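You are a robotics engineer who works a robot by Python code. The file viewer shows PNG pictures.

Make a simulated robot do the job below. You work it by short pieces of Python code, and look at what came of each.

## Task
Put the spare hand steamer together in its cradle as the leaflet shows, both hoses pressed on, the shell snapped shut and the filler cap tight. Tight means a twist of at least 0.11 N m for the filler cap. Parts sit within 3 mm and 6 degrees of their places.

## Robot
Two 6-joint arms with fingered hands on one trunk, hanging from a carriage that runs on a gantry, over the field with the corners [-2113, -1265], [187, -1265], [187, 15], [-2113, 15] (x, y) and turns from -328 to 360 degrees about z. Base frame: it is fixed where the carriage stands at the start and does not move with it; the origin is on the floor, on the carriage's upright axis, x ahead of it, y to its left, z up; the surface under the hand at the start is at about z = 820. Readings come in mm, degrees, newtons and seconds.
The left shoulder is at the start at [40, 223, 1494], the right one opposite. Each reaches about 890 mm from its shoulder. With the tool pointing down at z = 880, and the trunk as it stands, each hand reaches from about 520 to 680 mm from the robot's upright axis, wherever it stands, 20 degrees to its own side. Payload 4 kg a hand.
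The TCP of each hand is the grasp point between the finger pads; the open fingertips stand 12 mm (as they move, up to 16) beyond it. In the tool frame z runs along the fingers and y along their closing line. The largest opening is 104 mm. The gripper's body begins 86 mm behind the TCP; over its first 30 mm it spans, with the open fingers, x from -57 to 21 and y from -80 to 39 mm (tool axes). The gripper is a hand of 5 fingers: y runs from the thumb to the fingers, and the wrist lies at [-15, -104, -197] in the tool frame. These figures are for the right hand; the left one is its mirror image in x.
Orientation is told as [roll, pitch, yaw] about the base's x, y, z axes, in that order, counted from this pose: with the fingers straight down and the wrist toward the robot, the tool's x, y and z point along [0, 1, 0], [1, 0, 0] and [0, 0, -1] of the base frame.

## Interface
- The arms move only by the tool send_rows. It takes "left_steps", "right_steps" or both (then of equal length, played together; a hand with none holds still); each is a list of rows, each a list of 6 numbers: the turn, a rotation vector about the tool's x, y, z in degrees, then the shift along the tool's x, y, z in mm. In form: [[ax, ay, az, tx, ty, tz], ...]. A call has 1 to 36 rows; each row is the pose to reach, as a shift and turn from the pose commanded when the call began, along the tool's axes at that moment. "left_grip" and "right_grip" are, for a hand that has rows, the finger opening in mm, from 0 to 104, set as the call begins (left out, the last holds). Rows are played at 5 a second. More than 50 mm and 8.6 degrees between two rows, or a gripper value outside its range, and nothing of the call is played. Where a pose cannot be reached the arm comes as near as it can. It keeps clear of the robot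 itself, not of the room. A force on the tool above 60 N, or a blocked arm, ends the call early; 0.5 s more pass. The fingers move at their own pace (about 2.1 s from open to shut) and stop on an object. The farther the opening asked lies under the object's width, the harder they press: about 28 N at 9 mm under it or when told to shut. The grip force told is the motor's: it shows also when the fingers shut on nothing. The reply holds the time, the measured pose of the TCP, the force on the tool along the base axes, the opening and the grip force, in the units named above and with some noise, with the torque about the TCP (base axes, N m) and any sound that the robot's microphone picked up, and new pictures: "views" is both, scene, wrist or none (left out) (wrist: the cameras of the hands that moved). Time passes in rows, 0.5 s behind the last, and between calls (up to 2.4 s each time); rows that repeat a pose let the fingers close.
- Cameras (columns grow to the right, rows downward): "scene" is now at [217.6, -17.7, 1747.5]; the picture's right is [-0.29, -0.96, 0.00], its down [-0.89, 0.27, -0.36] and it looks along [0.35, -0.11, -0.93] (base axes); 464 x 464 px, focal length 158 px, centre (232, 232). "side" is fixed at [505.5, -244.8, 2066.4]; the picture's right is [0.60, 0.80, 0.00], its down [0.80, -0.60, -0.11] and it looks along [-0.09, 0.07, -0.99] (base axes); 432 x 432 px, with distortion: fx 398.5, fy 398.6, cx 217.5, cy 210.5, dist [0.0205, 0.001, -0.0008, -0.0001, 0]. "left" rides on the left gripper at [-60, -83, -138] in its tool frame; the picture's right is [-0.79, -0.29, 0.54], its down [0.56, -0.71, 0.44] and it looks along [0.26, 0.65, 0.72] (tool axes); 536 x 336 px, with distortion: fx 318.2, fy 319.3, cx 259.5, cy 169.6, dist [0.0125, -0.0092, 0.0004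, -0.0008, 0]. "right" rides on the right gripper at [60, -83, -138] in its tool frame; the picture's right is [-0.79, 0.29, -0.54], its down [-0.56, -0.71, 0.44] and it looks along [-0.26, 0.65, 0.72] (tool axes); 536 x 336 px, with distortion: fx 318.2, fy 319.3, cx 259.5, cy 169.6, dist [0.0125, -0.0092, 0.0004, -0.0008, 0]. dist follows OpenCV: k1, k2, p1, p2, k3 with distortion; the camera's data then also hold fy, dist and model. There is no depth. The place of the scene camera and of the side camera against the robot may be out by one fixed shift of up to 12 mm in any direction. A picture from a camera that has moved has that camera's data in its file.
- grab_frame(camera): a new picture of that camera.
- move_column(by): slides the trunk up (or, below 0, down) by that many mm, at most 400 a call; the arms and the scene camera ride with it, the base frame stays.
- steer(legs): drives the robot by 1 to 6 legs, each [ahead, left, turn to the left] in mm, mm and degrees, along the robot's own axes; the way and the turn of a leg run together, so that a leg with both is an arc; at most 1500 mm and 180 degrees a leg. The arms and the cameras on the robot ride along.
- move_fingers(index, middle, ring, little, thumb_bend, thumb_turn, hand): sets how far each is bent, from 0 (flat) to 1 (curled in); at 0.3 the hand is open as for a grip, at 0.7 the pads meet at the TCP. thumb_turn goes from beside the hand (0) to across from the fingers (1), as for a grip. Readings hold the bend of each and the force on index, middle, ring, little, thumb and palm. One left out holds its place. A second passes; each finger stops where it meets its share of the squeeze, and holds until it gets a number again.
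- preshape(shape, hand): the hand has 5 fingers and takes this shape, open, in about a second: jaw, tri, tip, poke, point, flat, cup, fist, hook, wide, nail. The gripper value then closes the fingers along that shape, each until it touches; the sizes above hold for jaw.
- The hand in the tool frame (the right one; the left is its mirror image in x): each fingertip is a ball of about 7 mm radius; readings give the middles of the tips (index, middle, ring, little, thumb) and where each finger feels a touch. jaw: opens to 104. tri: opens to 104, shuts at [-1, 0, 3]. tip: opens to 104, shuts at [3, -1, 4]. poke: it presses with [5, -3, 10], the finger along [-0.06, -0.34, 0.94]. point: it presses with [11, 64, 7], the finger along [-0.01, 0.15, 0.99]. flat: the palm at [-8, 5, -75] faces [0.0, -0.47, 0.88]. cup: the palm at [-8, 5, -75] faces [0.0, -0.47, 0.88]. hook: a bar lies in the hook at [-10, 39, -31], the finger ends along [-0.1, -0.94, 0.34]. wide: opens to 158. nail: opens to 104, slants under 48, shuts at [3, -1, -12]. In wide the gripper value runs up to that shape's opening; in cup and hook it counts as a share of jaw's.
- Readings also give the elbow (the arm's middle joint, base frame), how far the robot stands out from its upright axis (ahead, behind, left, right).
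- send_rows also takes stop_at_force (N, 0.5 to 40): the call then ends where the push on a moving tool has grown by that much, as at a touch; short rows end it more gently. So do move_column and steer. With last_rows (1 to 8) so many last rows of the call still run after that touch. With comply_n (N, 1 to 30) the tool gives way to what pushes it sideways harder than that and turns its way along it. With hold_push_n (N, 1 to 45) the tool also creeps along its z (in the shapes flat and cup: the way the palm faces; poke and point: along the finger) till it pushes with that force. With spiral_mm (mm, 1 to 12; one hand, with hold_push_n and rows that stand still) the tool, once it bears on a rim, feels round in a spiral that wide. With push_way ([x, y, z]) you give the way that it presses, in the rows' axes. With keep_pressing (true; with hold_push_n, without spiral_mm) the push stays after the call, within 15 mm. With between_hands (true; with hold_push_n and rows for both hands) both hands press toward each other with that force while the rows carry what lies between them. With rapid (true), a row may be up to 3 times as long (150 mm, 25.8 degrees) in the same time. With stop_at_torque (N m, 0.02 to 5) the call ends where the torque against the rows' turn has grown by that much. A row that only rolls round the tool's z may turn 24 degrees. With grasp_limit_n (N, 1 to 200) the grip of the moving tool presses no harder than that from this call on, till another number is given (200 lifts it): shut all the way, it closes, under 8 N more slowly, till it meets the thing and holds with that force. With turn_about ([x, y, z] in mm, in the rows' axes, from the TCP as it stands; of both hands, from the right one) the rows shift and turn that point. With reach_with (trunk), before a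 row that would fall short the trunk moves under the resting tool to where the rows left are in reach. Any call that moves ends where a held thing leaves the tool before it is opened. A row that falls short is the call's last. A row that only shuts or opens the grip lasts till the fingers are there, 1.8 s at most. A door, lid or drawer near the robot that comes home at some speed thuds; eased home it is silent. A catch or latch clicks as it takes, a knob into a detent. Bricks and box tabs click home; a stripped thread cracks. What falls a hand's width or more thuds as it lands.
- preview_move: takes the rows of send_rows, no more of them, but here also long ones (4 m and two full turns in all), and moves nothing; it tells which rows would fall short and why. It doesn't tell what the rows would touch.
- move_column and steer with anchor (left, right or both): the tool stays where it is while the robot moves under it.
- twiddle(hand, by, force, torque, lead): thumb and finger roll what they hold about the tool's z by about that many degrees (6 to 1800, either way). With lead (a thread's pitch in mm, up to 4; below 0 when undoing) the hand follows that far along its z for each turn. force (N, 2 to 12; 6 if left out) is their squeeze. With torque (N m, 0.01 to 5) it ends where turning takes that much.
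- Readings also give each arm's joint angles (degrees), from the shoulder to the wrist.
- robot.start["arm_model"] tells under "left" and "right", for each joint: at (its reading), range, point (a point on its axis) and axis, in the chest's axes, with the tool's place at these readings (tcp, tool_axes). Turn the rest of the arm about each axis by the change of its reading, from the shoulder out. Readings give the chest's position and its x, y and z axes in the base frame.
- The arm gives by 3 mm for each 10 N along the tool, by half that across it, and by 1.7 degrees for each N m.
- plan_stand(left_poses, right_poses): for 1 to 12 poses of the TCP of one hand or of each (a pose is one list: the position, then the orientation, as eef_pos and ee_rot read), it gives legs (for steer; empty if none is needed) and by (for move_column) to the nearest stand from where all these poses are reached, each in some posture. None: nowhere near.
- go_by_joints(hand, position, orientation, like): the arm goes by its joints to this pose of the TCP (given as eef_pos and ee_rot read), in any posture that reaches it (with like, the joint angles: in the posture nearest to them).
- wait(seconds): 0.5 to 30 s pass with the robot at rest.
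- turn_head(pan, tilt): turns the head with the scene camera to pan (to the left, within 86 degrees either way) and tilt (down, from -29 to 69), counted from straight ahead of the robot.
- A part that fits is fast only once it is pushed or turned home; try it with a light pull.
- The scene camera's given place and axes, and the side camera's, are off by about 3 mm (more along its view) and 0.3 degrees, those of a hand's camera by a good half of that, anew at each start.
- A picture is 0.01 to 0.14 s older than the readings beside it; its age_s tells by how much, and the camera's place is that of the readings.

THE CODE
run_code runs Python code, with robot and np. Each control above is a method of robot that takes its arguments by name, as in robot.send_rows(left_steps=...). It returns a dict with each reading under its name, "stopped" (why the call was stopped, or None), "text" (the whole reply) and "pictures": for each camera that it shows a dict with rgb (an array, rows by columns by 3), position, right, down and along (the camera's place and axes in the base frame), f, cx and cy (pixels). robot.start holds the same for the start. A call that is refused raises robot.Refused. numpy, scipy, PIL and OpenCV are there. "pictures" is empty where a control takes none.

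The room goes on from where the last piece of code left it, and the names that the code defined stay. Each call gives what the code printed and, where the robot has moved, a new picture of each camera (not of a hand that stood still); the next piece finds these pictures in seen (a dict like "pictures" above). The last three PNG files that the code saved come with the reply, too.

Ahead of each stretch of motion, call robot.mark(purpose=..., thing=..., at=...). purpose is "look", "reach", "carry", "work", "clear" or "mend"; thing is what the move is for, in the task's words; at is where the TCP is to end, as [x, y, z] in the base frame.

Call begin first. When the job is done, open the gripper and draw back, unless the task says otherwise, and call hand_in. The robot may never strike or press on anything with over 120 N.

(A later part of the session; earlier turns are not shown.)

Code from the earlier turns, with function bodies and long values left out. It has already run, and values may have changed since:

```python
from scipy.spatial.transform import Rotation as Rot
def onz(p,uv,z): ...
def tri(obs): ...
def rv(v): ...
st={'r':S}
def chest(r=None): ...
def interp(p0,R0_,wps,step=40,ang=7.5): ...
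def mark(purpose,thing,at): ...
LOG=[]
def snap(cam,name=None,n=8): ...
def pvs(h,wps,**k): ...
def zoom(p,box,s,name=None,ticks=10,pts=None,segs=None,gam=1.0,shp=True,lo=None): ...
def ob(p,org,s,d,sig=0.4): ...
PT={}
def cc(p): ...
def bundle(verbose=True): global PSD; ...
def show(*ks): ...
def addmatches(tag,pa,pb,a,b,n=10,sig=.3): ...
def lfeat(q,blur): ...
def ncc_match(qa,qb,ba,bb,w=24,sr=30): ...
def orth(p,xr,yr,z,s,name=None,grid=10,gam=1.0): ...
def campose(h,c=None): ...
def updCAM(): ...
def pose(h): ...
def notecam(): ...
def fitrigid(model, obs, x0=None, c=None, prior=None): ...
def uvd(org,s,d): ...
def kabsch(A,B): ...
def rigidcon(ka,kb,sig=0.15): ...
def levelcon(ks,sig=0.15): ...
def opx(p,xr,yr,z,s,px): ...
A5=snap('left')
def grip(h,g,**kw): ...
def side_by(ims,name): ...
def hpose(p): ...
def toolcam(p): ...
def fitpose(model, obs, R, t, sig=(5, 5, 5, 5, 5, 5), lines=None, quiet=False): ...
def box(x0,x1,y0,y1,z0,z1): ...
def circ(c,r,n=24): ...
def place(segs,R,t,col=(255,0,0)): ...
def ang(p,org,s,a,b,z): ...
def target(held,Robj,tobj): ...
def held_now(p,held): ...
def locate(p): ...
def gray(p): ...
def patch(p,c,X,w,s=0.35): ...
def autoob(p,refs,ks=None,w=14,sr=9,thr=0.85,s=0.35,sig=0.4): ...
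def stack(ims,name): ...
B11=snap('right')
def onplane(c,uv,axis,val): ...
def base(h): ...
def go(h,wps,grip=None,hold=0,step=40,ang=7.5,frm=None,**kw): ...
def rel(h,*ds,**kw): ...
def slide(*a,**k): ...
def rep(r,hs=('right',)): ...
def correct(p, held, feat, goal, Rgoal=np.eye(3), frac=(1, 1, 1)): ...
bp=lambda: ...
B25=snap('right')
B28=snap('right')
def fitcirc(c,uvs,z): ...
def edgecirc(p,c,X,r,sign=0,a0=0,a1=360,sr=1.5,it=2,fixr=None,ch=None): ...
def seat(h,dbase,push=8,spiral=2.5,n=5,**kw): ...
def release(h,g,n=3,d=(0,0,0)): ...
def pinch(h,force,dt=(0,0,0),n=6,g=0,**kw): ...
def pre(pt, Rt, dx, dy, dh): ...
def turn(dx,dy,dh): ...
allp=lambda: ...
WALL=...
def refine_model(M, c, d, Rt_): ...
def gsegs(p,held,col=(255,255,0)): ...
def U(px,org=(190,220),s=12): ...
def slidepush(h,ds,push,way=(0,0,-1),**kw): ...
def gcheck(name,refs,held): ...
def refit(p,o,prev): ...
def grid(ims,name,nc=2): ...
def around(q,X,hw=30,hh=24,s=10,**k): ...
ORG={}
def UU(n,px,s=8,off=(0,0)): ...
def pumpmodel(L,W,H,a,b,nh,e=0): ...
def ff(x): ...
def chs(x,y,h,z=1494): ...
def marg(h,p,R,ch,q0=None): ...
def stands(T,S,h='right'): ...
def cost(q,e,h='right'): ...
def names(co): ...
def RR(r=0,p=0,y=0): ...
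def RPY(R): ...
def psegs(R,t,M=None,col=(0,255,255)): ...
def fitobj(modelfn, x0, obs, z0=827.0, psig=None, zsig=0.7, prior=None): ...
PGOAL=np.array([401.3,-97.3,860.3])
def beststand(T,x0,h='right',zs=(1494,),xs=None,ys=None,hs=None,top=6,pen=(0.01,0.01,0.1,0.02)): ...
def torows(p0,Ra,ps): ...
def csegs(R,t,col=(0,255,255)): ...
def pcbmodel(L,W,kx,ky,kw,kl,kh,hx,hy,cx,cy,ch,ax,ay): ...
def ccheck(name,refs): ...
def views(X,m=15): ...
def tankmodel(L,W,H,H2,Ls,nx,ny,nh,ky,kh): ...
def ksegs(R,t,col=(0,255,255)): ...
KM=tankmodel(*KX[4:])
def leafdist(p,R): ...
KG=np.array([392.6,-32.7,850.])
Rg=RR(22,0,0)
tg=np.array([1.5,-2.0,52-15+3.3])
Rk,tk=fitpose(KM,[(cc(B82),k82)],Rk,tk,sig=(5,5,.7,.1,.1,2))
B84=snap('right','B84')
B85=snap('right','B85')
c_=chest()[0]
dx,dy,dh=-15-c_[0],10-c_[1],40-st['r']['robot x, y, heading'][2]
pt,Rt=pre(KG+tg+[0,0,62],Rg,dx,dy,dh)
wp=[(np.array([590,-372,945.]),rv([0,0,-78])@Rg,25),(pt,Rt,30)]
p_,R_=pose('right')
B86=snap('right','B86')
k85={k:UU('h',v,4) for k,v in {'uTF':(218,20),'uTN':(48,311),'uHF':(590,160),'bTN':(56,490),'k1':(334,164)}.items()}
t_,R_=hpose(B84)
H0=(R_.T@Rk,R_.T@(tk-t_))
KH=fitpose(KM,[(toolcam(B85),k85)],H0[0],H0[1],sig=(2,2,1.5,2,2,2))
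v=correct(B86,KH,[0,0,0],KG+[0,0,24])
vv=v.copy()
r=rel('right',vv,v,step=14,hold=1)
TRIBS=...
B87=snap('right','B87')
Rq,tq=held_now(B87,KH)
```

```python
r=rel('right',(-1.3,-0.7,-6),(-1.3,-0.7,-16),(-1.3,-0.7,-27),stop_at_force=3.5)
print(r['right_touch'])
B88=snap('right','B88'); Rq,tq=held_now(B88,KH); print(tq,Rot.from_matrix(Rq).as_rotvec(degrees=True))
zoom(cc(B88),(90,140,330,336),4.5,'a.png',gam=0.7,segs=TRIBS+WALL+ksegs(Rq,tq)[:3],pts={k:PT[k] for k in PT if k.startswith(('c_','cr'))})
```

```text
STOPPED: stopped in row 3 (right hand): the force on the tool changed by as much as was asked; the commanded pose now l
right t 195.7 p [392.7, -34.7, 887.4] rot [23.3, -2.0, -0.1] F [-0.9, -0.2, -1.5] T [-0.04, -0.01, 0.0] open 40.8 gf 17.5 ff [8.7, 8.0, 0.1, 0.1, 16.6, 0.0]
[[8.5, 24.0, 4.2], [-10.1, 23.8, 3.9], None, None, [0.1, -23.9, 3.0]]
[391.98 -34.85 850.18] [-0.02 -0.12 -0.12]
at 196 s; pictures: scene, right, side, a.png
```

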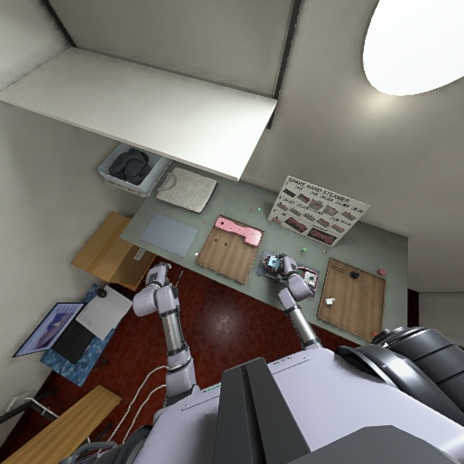

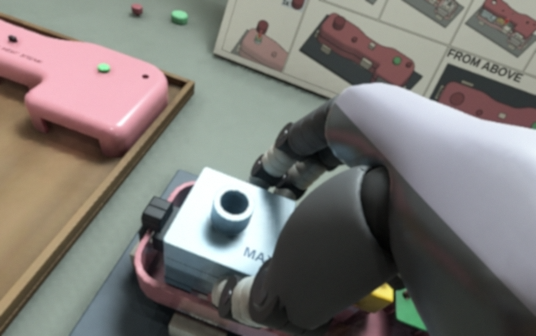

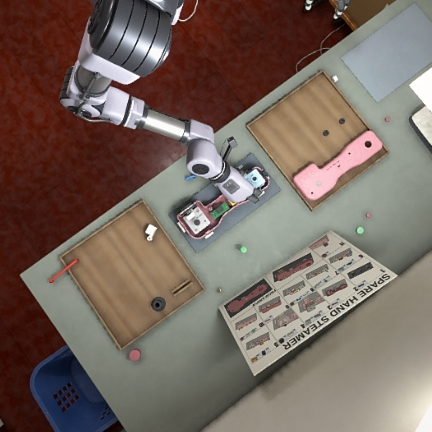

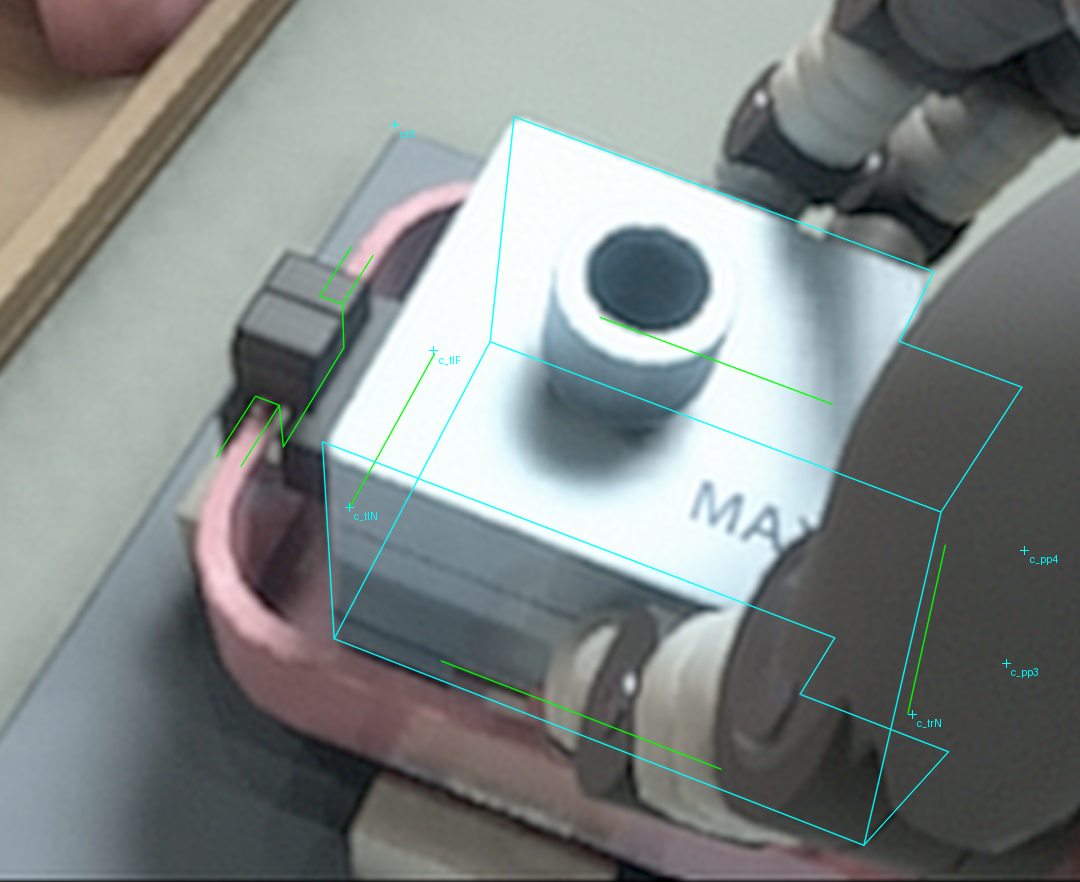

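```python
mark('work','water tank',[392.7,-34,886])
r=slidepush('right',[(0,0.3,0)]*6,8)
print(r['right_touch'])
B89=snap('right','B89'); Rq,tq=held_now(B89,KH); print(tq,Rot.from_matrix(Rq).as_rotvec(degrees=True))
zoom(cc(B89),(90,140,330,336),4.5,'a.png',gam=0.7,segs=TRIBS+WALL+ksegs(Rq,tq)[:3],pts={k:PT[k] for k in PT if k.startswith(('c_','cr'))})
views([537,-170,860]); print(PT['filt'])
```

```text
right t 197.0 p [392.6, -35.2, 886.6] rot [23.4, -2.0, -0.2] F [-2.2, -0.3, 8.2] T [-0.01, 0.1, -0.05] open 41.6 gf 18.0 ff [7.9, 12.7, 0.0, 0.1, 21.5, 0.1]
["right joints allow a turn about the tool's z of: [130.0, -20.0]"]
[[7.6, 23.6, 4.5], [-10.4, 24.8, 5.8], None, None, [-1.3, -26.7, 5.8]]
[392.9  -35.59 849.38] [ 0.12 -0.25 -0.12]
('B2', [262, 67], [-166, -379, 273])
('A5', [261, 59], [-225, -5, 145])
('B3', [262, 68], [-166, -379, 273])
('B4', [261, 68], [-166, -379, 273])
('B9', [232, 73], [-282, -7, 210])
('B10', [244, 64], [-283, -3, 193])
('B11', [257, 44], [-281, -5, 166])
('B12', [257, 44], [-281, -5, 165])
('B13', [241, 65], [-282, -5, 196])
('B21', [351, 59], [-357, -110, 151])
('B22', [373, 30], [-364, -90, 117])
('B23', [376, 29], [-364, -90, 114])
('B24', [231, 70], [-254, -9, 192])
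('B24b', [231, 70], [-254, -9, 191])
('B25', [225, 54], [-252, -8, 180])
('B26', [225, 54], [-251, -8, 179])
('B27', [227, 52], [-252, -6, 174])
('B28', [182, 62], [-252, -36, 215])
[ 537.   -170.44  871.23]
at 197 s; pictures: scene, side, a.png
```

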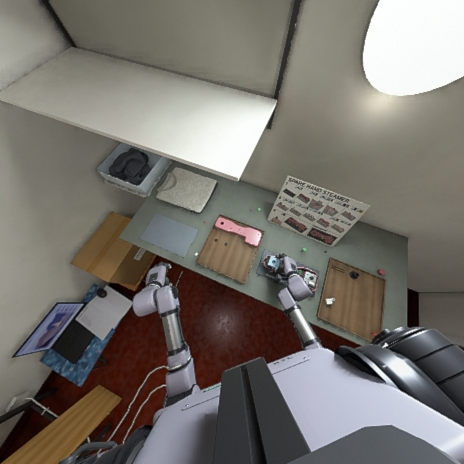

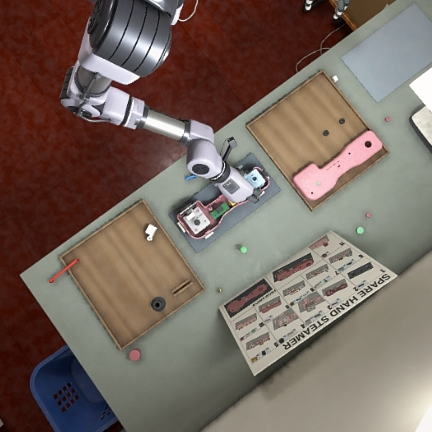

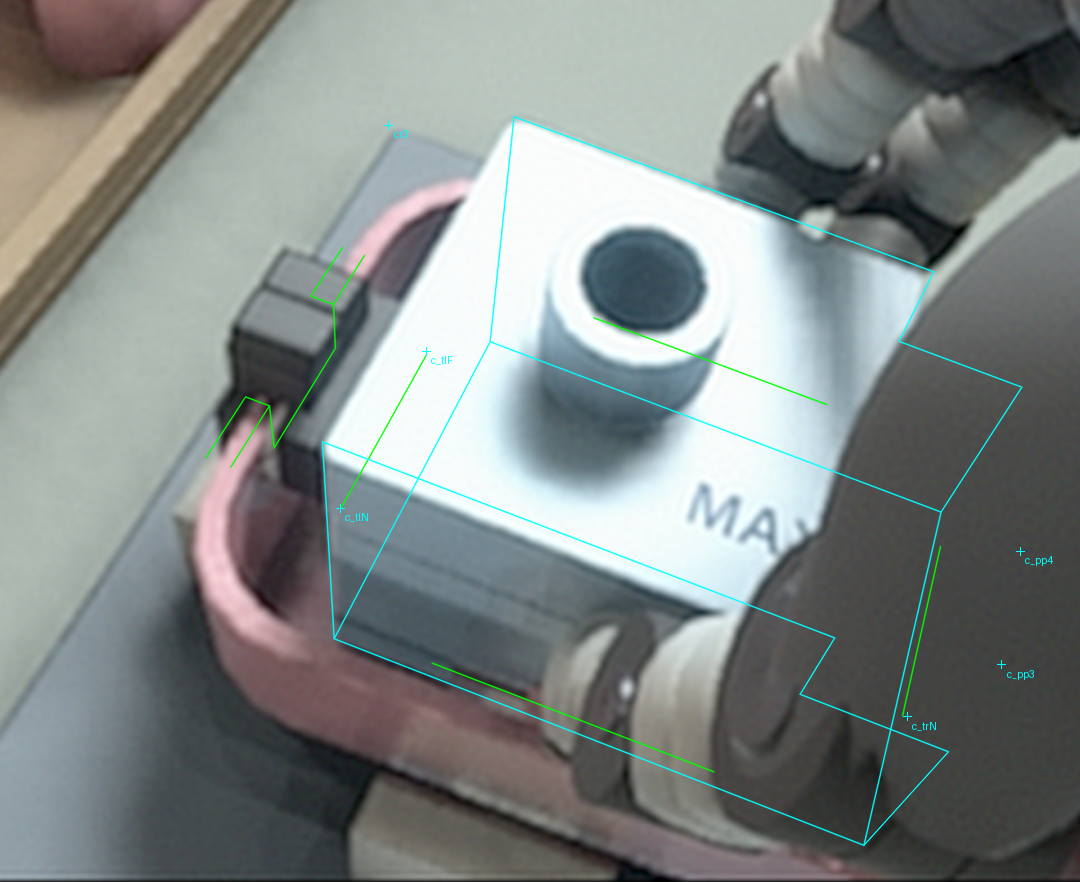

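```python
ims=[]
for n in ['B11','A5','B25','B28']:
    im,ORG[n]=around(globals()[n],[537,-170.4,848],hw=36,hh=36,s=7,gam=0.8,segs=[(circ([537,-170.4,871.2],9.5),(0,255,255)),(circ([537,-170.4,821.5],5.5),(0,255,255)),(circ([537,-170.4,864],9.5),(255,255,0))] if False else None); ims.append(im)
print(ORG); grid(ims,'a.png')
```

```text
{'B29': (np.int64(199), np.int64(72)), 'B32': (np.int64(171), np.int64(62)), 'B38': (np.int64(340), np.int64(115)), 'B28': (np.int64(141), np.int64(34)), 'B30': (np.int64(194), np.int64(30)), 'B31': (np.int64(184), np.int64(34)), 'B61': (np.int64(148), np.int64(204)), 'B62': (np.int64(184), np.int64(189)), 'B63': (184, 189), 'B68': (np.int64(155), np.int64(209)), 'B69': (np.int64(180), np.int64(193)), 'h': (150, 160), 'B40': (np.int64(242), np.int64(-13)), 'B78': (np.int64(109), np.int64(192)), 'B79': (np.int64(145), np.int64(177)), 'B80': (np.int64(142), np.int64(176)), 'B81': (140, 130), 'B82': (np.int64(125), np.int64(176)), 'B83': (np.int64(146), np.int64(156)), 'B11': (np.int64(215), np.int64(17)), 'A5': (np.int64(232), np.int64(33)), 'B25': (np.int64(183), np.int64(27))}
at 197 s; pictures: a.png
```

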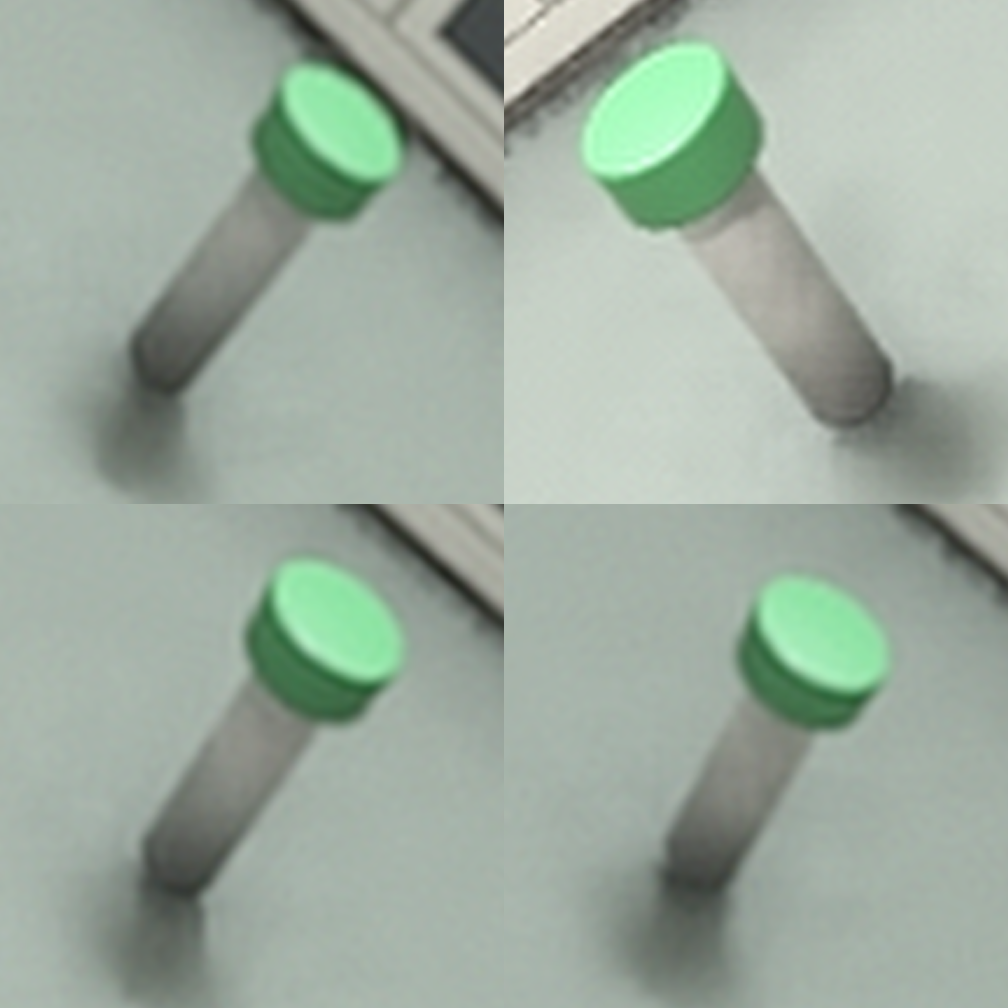

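```python
def fsegs(R,t,rc=9.2,hc=8.3,rs=5.3,Lf=49.5,col=(255,0,255)):
    f=lambda c,r:[R@np.array(q)+t for q in circ(c,r)]
    return [(f([0,0,0],rc),col),(f([0,0,-hc],rc),col),(f([0,0,-Lf],rs),col)]
ims=[]
for n in ['B11','A5','B25','B28']:
    im,ORG[n]=around(globals()[n],[537,-170.4,848],hw=36,hh=36,s=7,gam=0.8,segs=fsegs(np.eye(3),np.array([537,-170.4,871.2]))); ims.append(im)
grid(ims,'a.png')
ch=chest(); me=(ch[0][0],ch[0][1],st['r']['robot x, y, heading'][2])
for y in (20,45,70):
    stands({'pick':([537,-170,870],y),'over':([537,-170,975],y),'high':([392.6,-22,975],y),'place':([392.6,-22,922],y)},[me])
```

```text
(np.float64(-13.5), np.float64(-1.7), 40.1)
    pick [-26.  28.  89.   5. -30.  37.] 0.0
    over [-38.  46. 110.   5. -40.  56.] 0.0
    high [-31.  -8. 122. -18. -55.  19.] 0.0
    place [-30.  -6. 111. -20. -46.  25.] 0.0
(np.float64(-13.5), np.float64(-1.7), 40.1)
    pick [-26.  36.  90.  43. -27. -10.] 0.0
    over [-42.  56. 108.  27. -24.  27.] 0.0
    high [-32.   5. 125.   6. -56.  -3.] 0.0
    place [-31.   4. 115.   6. -47.  -5.] 0.0
(np.float64(-13.5), np.float64(-1.7), 40.1)
    pick [-21.  43.  85.  77. -38. -55.] 0.0
    over [-40.  67. 106.  77. -22. -29.] 0.0
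    high [-31.  18. 126.  29. -58. -23.] 0.0
    place [-29.  15. 116.  30. -53. -30.] 0.0
at 197 s; pictures: a.png
```

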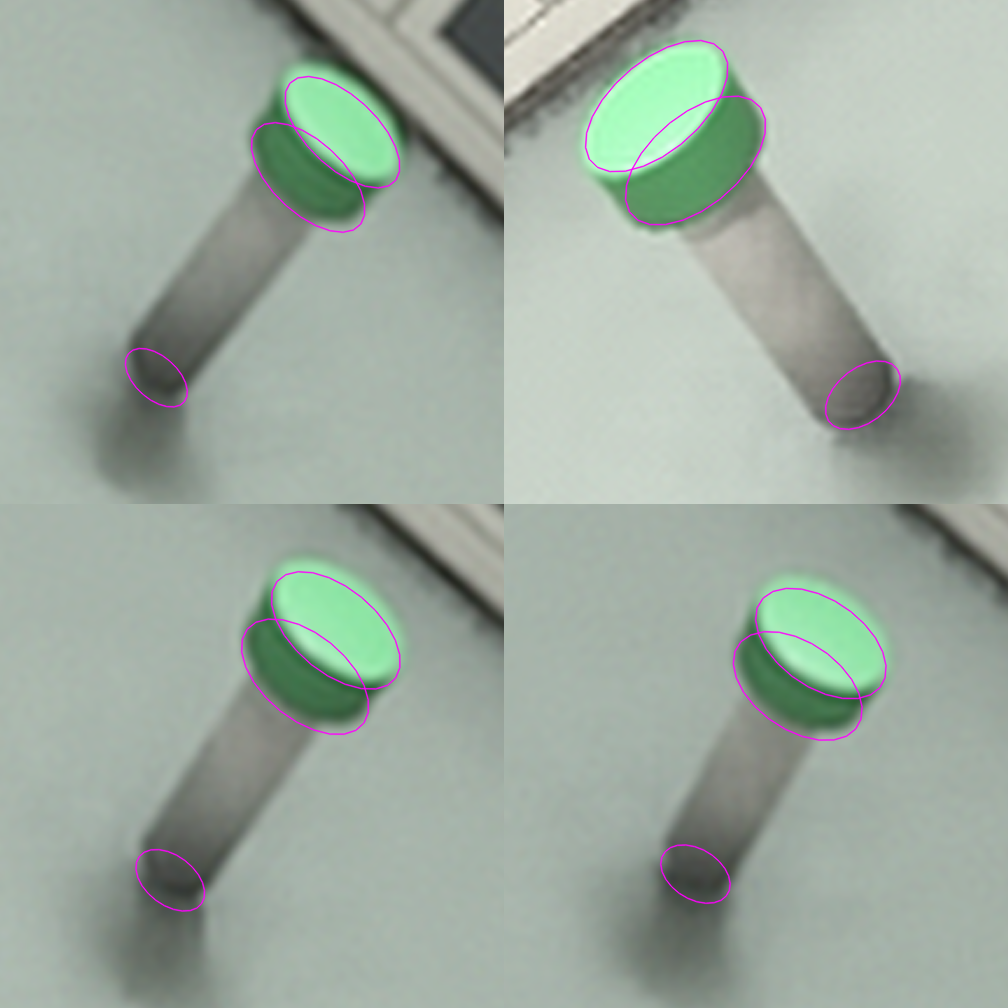

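```python
mark('clear','water tank',[400,-50,955])
p_,R_=pose('right')
r=go('right',[(p_+[0,0,2],R_),(p_+[0,0,3.5],R_),(p_+[0,0,5],R_),(p_+[0,-5,30],R_,14),(np.array([400,-55,958.]),RR(8,0,22))],grip=58,grasp_limit_n=200)
B90=snap('right','B90')
KG2=np.array([392.6,-33.3,849.5])
zoom(cc(B90),(60,130,300,336),4.5,'a.png',gam=0.8,segs=WALL+ksegs(np.eye(3),KG2)+psegs(np.eye(3),PGOAL),pts={k:PT[k] for k in PT if k.startswith(('c_','cr'))})
zoom(cc(B90),(60,130,300,336),4.5,'b.png',gam=1.0)
```

```text
right t 199.2 p [400.2, -54.1, 954.8] rot [7.9, 0.0, 22.4] F [0.4, 0.3, -0.2] T [0.03, 0.0, -0.01] open 57.4 gf 0.1 ff [0.2, 0.1, 0.0, 0.0, 0.1, 0.0]
at 199 s; pictures: scene, right, side, a.png, b.png
```

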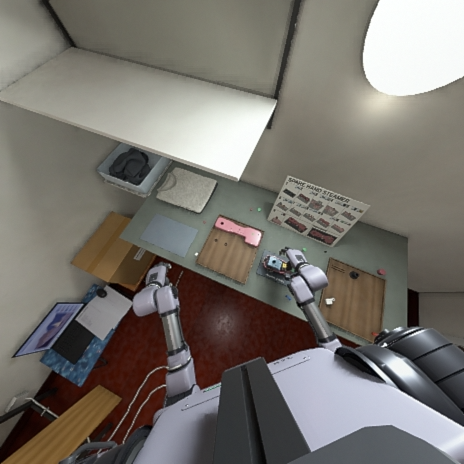

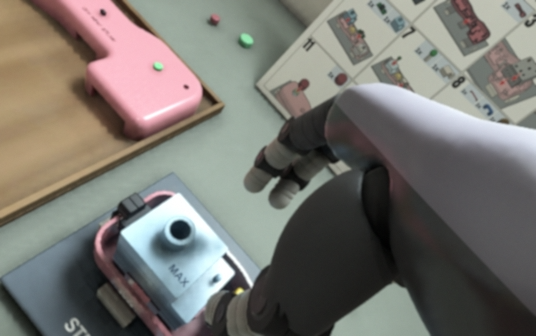

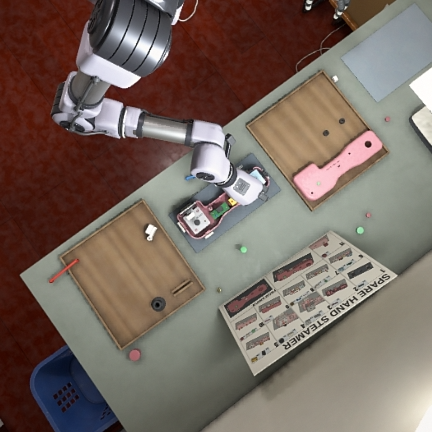

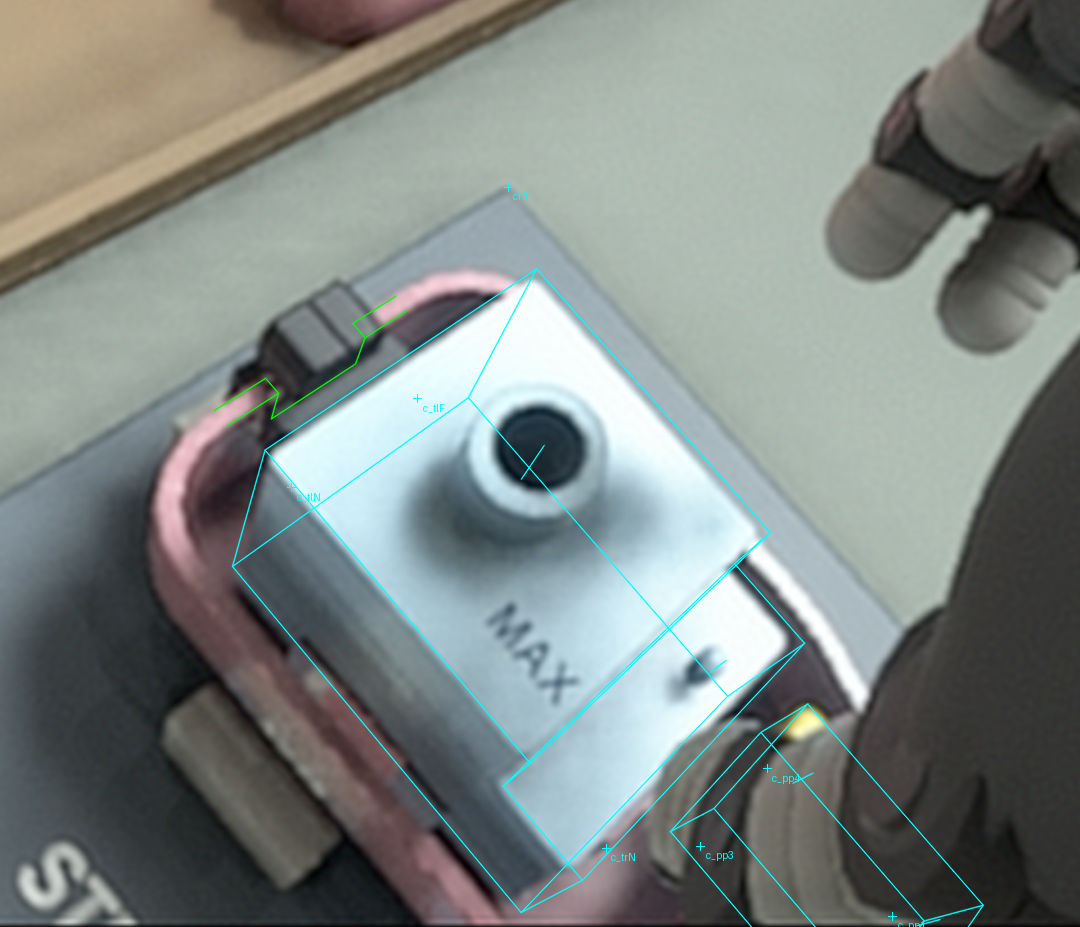

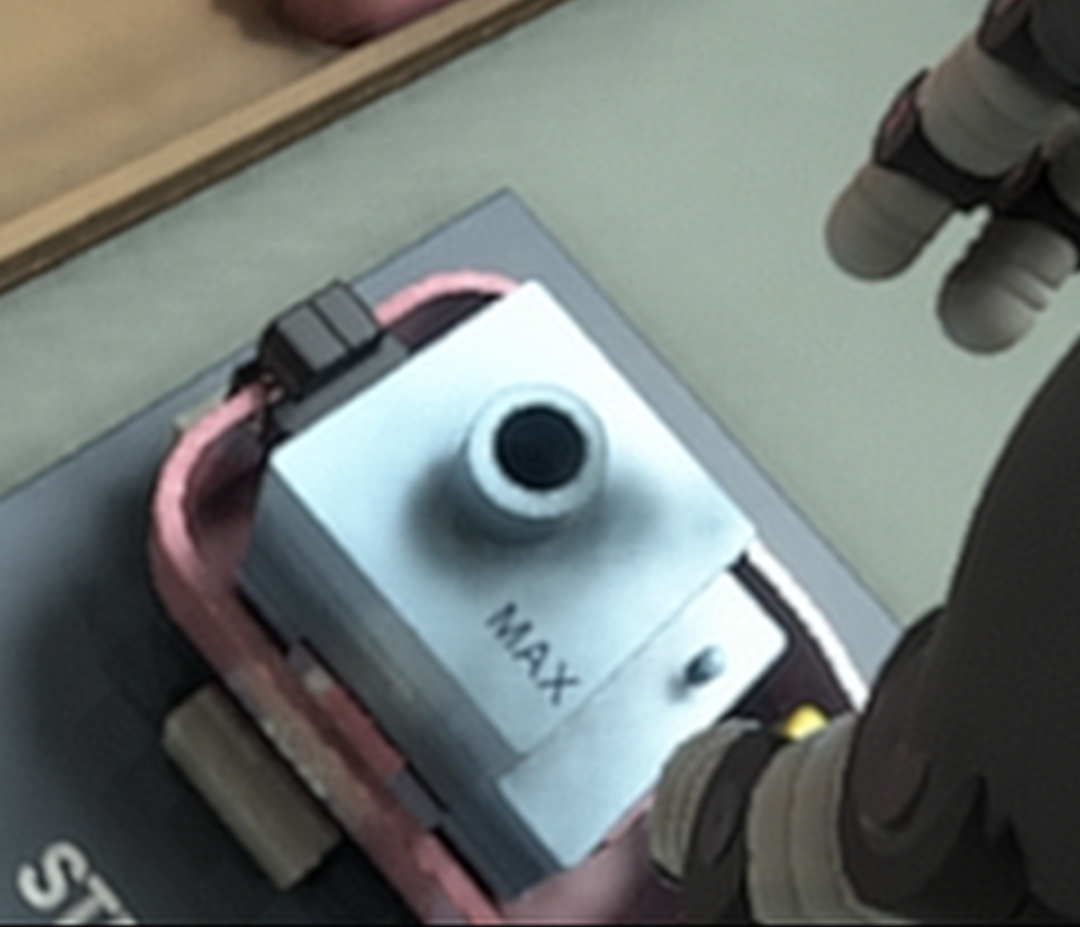

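```python
ob(B90,(60,130),4.5,{'k_neck':(540,449),'k_uTN':(266,453),'k_uTF':(532,275),'k_uHF':(758,528),'k_sHF':(792,640),'k_sHN':(572,872),'k_n1':(712,661),'cr3':(508,186)})
mark('reach','filter',[537,-170,870])
Rp=RR(0,0,40); fp=np.array([537.3,-170.4,872.3]); tp=fp+1.7*Rp[:,0]
r=go('right',[(np.array([510,-150,935.]),Rp),(tp+[0,0,24],Rp,20)],grip=38,hold=1)
B91=snap('right','B91')
im,ORG['B91']=around(B91,fp+[0,0,-12],hw=60,hh=50,s=8,gam=0.8,segs=fsegs(np.eye(3),fp)); im.save('a.png'); print(ORG['B91'],hpose(B91)[0],tp)
```

```text
right t 201.0 p [535.6, -168.7, 892.9] rot [-0.1, 0.4, 39.9] F [-0.3, 0.0, -0.1] T [0.01, 0.02, 0.01] open 35.5 gf 0.1 ff [0.0, 0.0, 0.1, 0.0, 0.1, 0.0]
(np.int64(165), np.int64(202)) [ 533.89 -169.44  893.62] [ 536.21 -169.1   872.3 ]
at 201 s; pictures: scene, right, side, a.png
```

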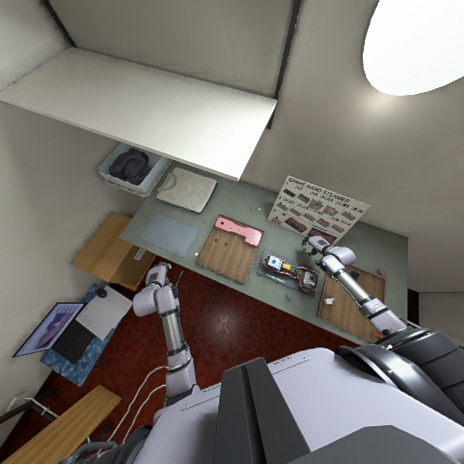

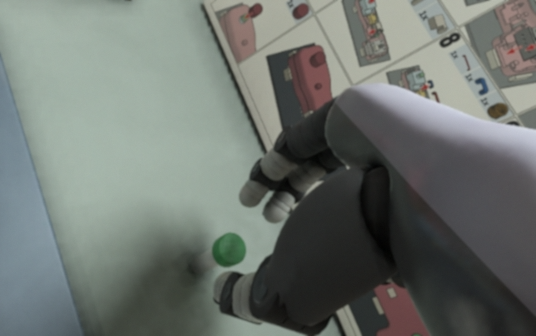

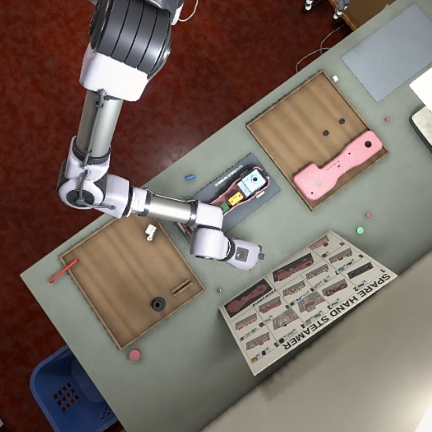

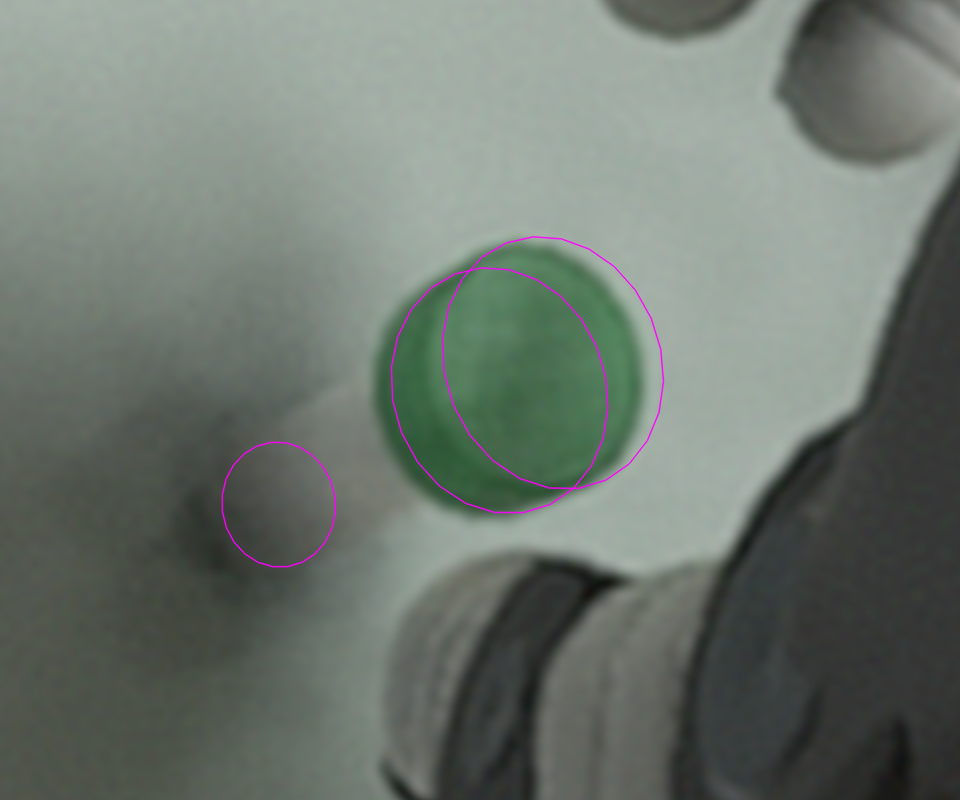

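```python
obsf=[(cc(B91),UU('B91',(534,368),8)),(cc(B11),UU('B11',(342,122),7)),(cc(A5),UU('A5',(151,109),7)),(cc(B25),UU('B25',(338,117),7)),(cc(B28),UU('B28',(319,129),7))]
print(tri(obsf))
for z in (870,871,872): print(onz(cc(B91),obsf[0][1],z))
print(pose('right')[0],hpose(B91)[0])
```

```text
(array([ 535.33, -170.07,  872.98]), [array([ 0.3, -0.7]), array([0.3, 0.4]), array([-0.9, -1. ]), array([-0.2,  0.4]), array([-0.6,  0.7])])
[ 536.82 -170.25  870.  ]
[ 536.2  -170.29  871.  ]
[ 535.57 -170.32  872.  ]
[ 534.75 -169.07  893.26] [ 533.89 -169.44  893.62]
at 201 s; pictures: none, as the robot has not moved
```

```python
fp=np.array([535.7,-170.3,871.8]); tp=fp+1.7*Rp[:,0]+[0,0,-1.1]
d_=tp-hpose(B91)[0]; print(d_)
r=rel('right',d_*[1,1,0.4],d_,step=12,hold=1,grip=32)
B92=snap('right','B92')
im,ORG['B92']=around(B92,fp+[0,0,-8],hw=60,hh=50,s=8,gam=0.8,segs=fsegs(np.eye(3),fp)); im.save('a.png'); print(ORG['B92'],hpose(B92)[0],tp)
```

```text
[  0.72   0.44 -22.92]
right t 202.1 p [535.5, -167.1, 870.5] rot [-0.1, 0.5, 39.9] F [0.2, 0.0, -0.1] T [-0.02, -0.01, -0.01] open 33.1 gf 0.0 ff [0.0, 0.0, 0.0, 0.0, 0.0, 0.0]
(np.int64(182), np.int64(195)) [ 535.52 -168.28  872.07] [ 534.61 -169.    870.7 ]
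at 202 s; pictures: scene, right, side, a.png
```

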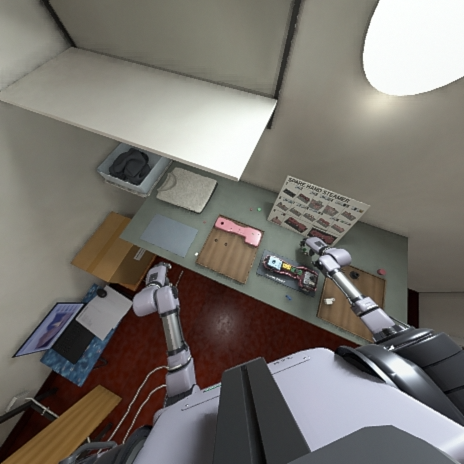

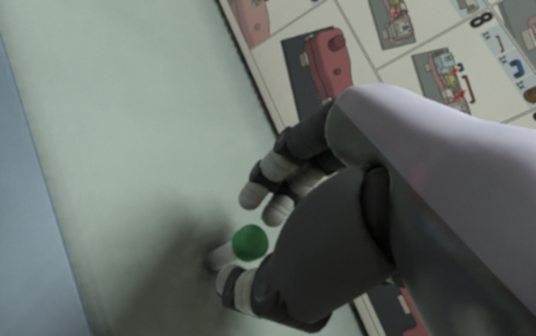

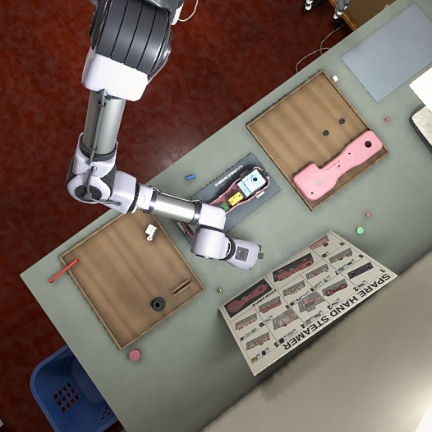

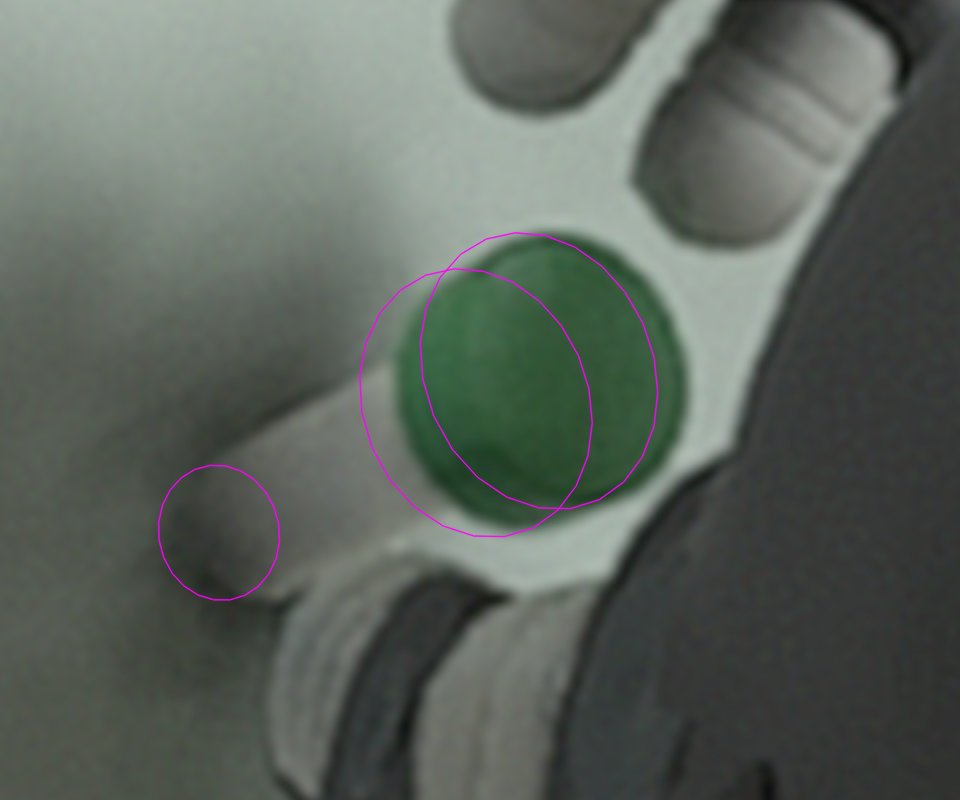

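```python
ct=toolcam(B92); uv=UU('B92',(570,369),8)
for z in (-2,-1,0): print(onz(ct,uv,z))
X_=onz(ct,uv,-1.0)
dt=(X_[0]+1.7,X_[1]+0.8,0.3); print(dt)
r=pinch('right',9,dt=dt,n=7); print(r['right_touch'])
B93=snap('right','B93')
zoom(B93,(182,195,302,295),8,'a.png',gam=0.8)
```

```text
[-2.63 -1.44 -2.  ]
[-3.07 -0.86 -1.  ]
[-3.52 -0.28  0.  ]
(np.float64(-1.3738191254388668), np.float64(-0.060845339181139435), 0.3)
right t 204.0 p [536.4, -168.1, 869.9] rot [-0.1, 0.5, 39.9] F [0.0, 0.3, -1.4] T [0.0, -0.01, -0.01] open 11.4 gf 6.5 ff [2.6, 3.7, 0.1, 0.0, 6.1, 0.0]
  tips [[6.9, 12.5, 4.2], [-10.1, 10.6, 4.3], [-25.9, -7.0, -60.3], [-42.2, -10.1, -65.2], [-0.4, -15.2, 3.3]]
[[3.8, 7.6, 3.7], [-5.7, 7.3, 4.2], None, None, [0.5, -9.3, 3.1]]
at 204 s; pictures: scene, right, side, a.png
```

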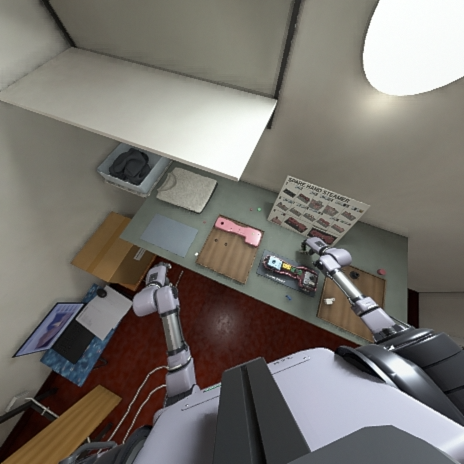

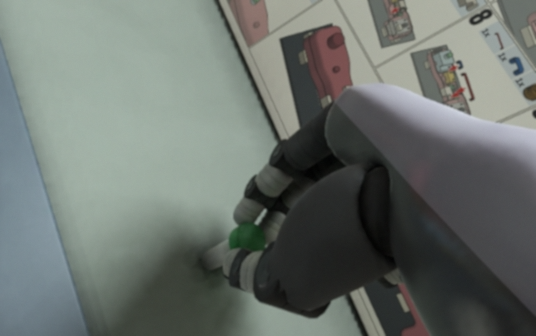

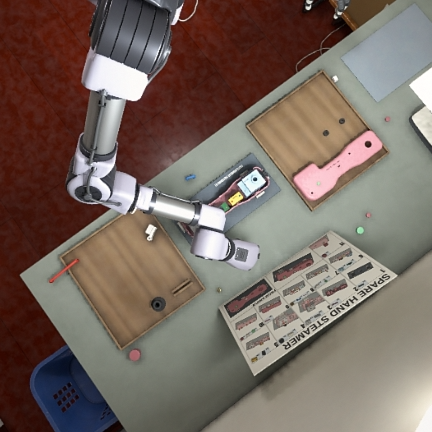

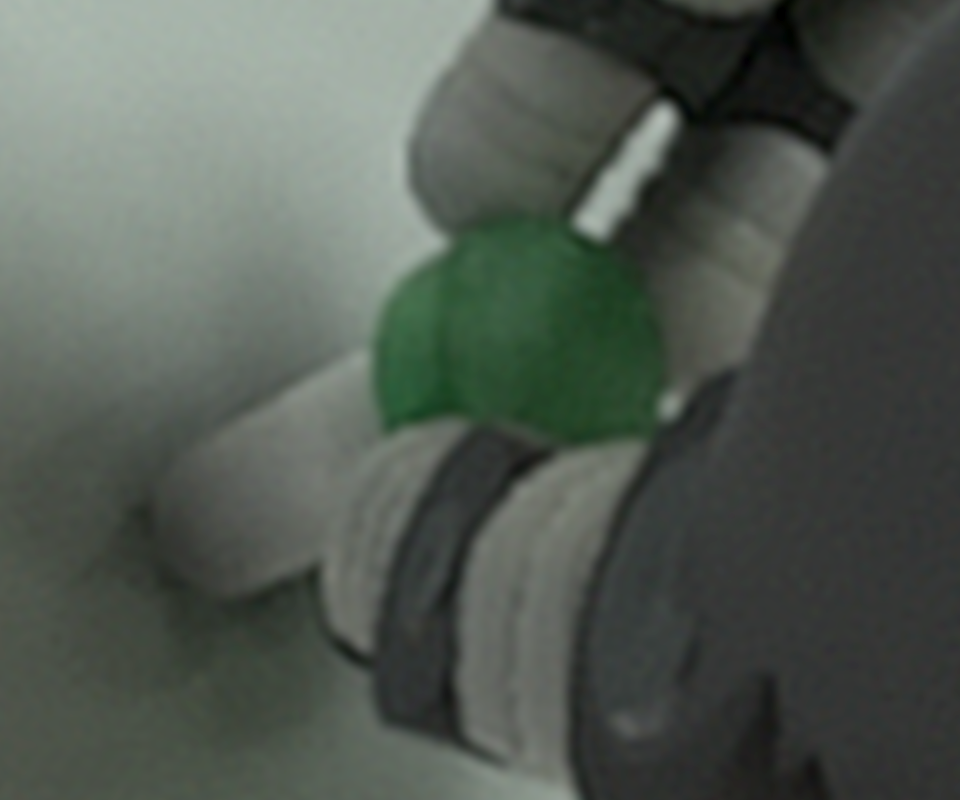

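```python
mark('carry','filter',[392.6,-22,921])
p_,R_=pose('right'); Rq=RR(0,0,45)
wp=[(p_+[0,0,15],R_,8),(np.array([505,-140,960.]),RR(0,0,42),28),(np.array([410,-38,982.]),Rq,30),(np.array([392.6,-22,970.]),Rq,12)]
r=go('right',wp,hold=1); print(r['right_touch'])
B94=snap('right','B94')
zoom(cc(B94),(130,170,300,320),6,'a.png',gam=0.8,segs=WALL+ksegs(np.eye(3),KG2),pts={k:PT[k] for k in PT if k.startswith(('c_','cr'))})
zoom(B94,(162,195,282,305),8,'b.png',gam=0.9)
```

```text
STOPPED: stopped in row 11 (right hand): the held thing left the tool; the commanded pose is now the measured one
right t 206.5 p [452.4, -84.6, 970.2] rot [-0.1, -0.6, 43.4] F [-1.1, -0.2, 0.7] T [-0.01, -0.02, 0.0] open 0.0 gf 3.2 ff [0.0, 0.1, 0.0, 0.0, 0.0, 0.0]
  | heard: thud
Traceback (most recent call last):
  File "code176", line 4, in <module>
    r=go('right',wp,hold=1); print(r['right_touch'])
                                   ~^^^^^^^^^^^^^^^
KeyError: 'right_touch'
at 207 s; pictures: scene, right, side
```

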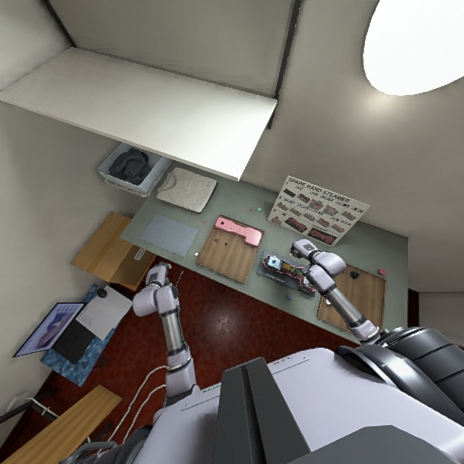

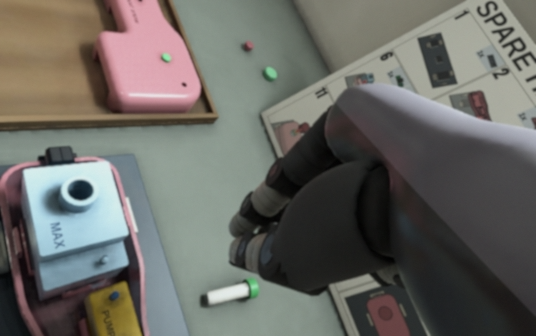

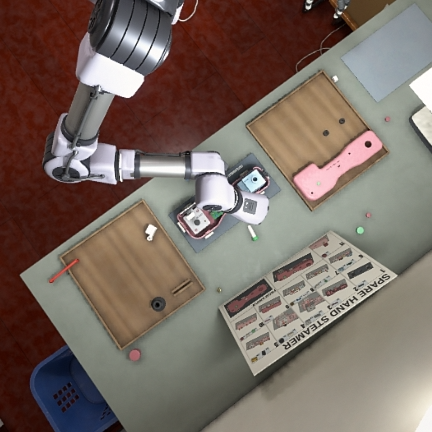

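```python
B94=snap('right','B94'); S4=snap('side','S4',n=16)
zoom(cc(B94),(180,260,280,325),9,'a.png',gam=0.9)
orth(S4,(430,570),(-190,-40),828,5,'b.png',grid=10)
zoom(cc(B94),(0,130,200,336),5,'c.png',gam=0.8,segs=WALL+ksegs(np.eye(3),KG2)+psegs(np.eye(3),PGOAL),pts={k:PT[k] for k in PT if k.startswith(('c_','cr'))})
for q in LOG:
    rd=q.get('rd')
    if rd and q['cam']=='right' and 77<rd['time_s']<113: print(rd['time_s'],rd['right_shape'],rd['right_opening'],rd['right_grasp_force'],rd['right_fingertips'][0],rd['right_fingertips'][4],rd.get('right_touch'))
```

```text
80.1 tip 27.5 0.1 [6.7, 22.5, 3.9] [0.5, -23.3, 2.8] None
82.6 tip 30.5 0.2 [6.7, 22.5, 3.9] [-0.3, -24.4, 2.7] [[12.5, 23.1, 11.3], None, None, None, None]
84.3 tip 11.7 9.9 [7.5, 12.4, 4.3] [-1.5, -13.3, 3.0] [[6.3, 8.0, 3.8], None, None, None, [2.0, -9.5, 2.5]]
85.4 tip 11.1 9.6 [7.5, 12.4, 4.3] [-1.5, -13.3, 3.0] [[7.4, 8.3, 4.2], None, None, None, [2.3, -7.9, 2.3]]
88.6 tip 11.5 10.8 [7.5, 12.4, 4.3] [-1.5, -13.3, 3.0] [[7.2, 8.4, 4.2], None, None, None, [1.9, -7.7, 2.9]]
90.4 tip 11.6 11.0 [7.5, 12.4, 4.3] [-1.5, -13.3, 3.0] [[7.5, 8.0, 3.8], None, None, None, [2.6, -7.8, 2.7]]
92.4 tip 12.0 11.1 [7.5, 12.4, 4.3] [-0.3, -13.0, 3.0] [[7.0, 8.2, 4.1], None, None, None, [2.8, -8.0, 2.7]]
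95.4 tip 24.2 0.0 [7.0, 19.3, 3.8] [-0.2, -20.1, 2.9] None
98.5 tip 26.3 0.0 [7.2, 20.3, 4.4] [0.4, -22.9, 3.5] None
99.8 tip 23.6 0.0 [6.9, 19.1, 3.6] [-0.7, -19.6, 3.1] None
101.5 tip 3.5 11.3 [5.7, 7.1, 3.9] [-3.2, -12.6, 2.9] [[3.6, 3.1, 4.5], None, None, None, [-0.3, -7.0, 2.5]]
102.6 tip 3.2 11.0 [5.7, 7.1, 3.9] [-2.0, -11.6, 3.2] [[3.9, 4.1, 4.0], None, None, None, [0.0, -7.2, 4.9]]
106.7 tip 2.9 10.8 [5.8, 8.2, 4.1] [0.0, -11.7, 3.1] [[3.8, 4.2, 4.3], None, None, None, [1.6, -7.3, 5.0]]
107.6 tip 2.9 11.2 [5.8, 8.2, 4.1] [0.0, -11.7, 3.1] [[4.7, 4.2, 4.7], None, None, None, [1.7, -7.0, 3.9]]
108.4 tip 2.9 10.8 [5.8, 8.2, 4.1] [0.0, -11.7, 3.1] [[5.1, 4.7, 4.0], None, None, None, [1.4, -7.0, 4.3]]
109.7 tip 2.5 11.0 [6.6, 7.7, 4.1] [-3.6, -11.1, 3.2] [[5.1, 2.9, 3.5], None, None, None, [-0.7, -6.4, 3.1]]
110.5 tip 2.5 11.4 [6.6, 7.7, 4.1] [-3.6, -11.1, 3.2] [[3.9, 2.8, 3.5], None, None, None, [-0.7, -6.9, 3.2]]
111.6 tip 2.5 11.0 [6.6, 7.7, 4.1] [-3.6, -11.1, 3.2] [[3.4, 3.0, 4.2], None, None, None, [0.0, -7.6, 3.2]]
111.6 tip 2.5 11.0 [6.6, 7.7, 4.1] [-3.6, -11.1, 3.2] [[3.4, 3.0, 4.2], None, None, None, [0.0, -7.6, 3.2]]
112.1 tip 2.5 11.2 [6.6, 7.7, 4.1] [-3.6, -11.1, 3.2] [[4.1, 2.8, 3.6], None, None, None, [-1.6, -7.0, 2.9]]
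at 214 s; pictures: a.png, b.png, c.png
```

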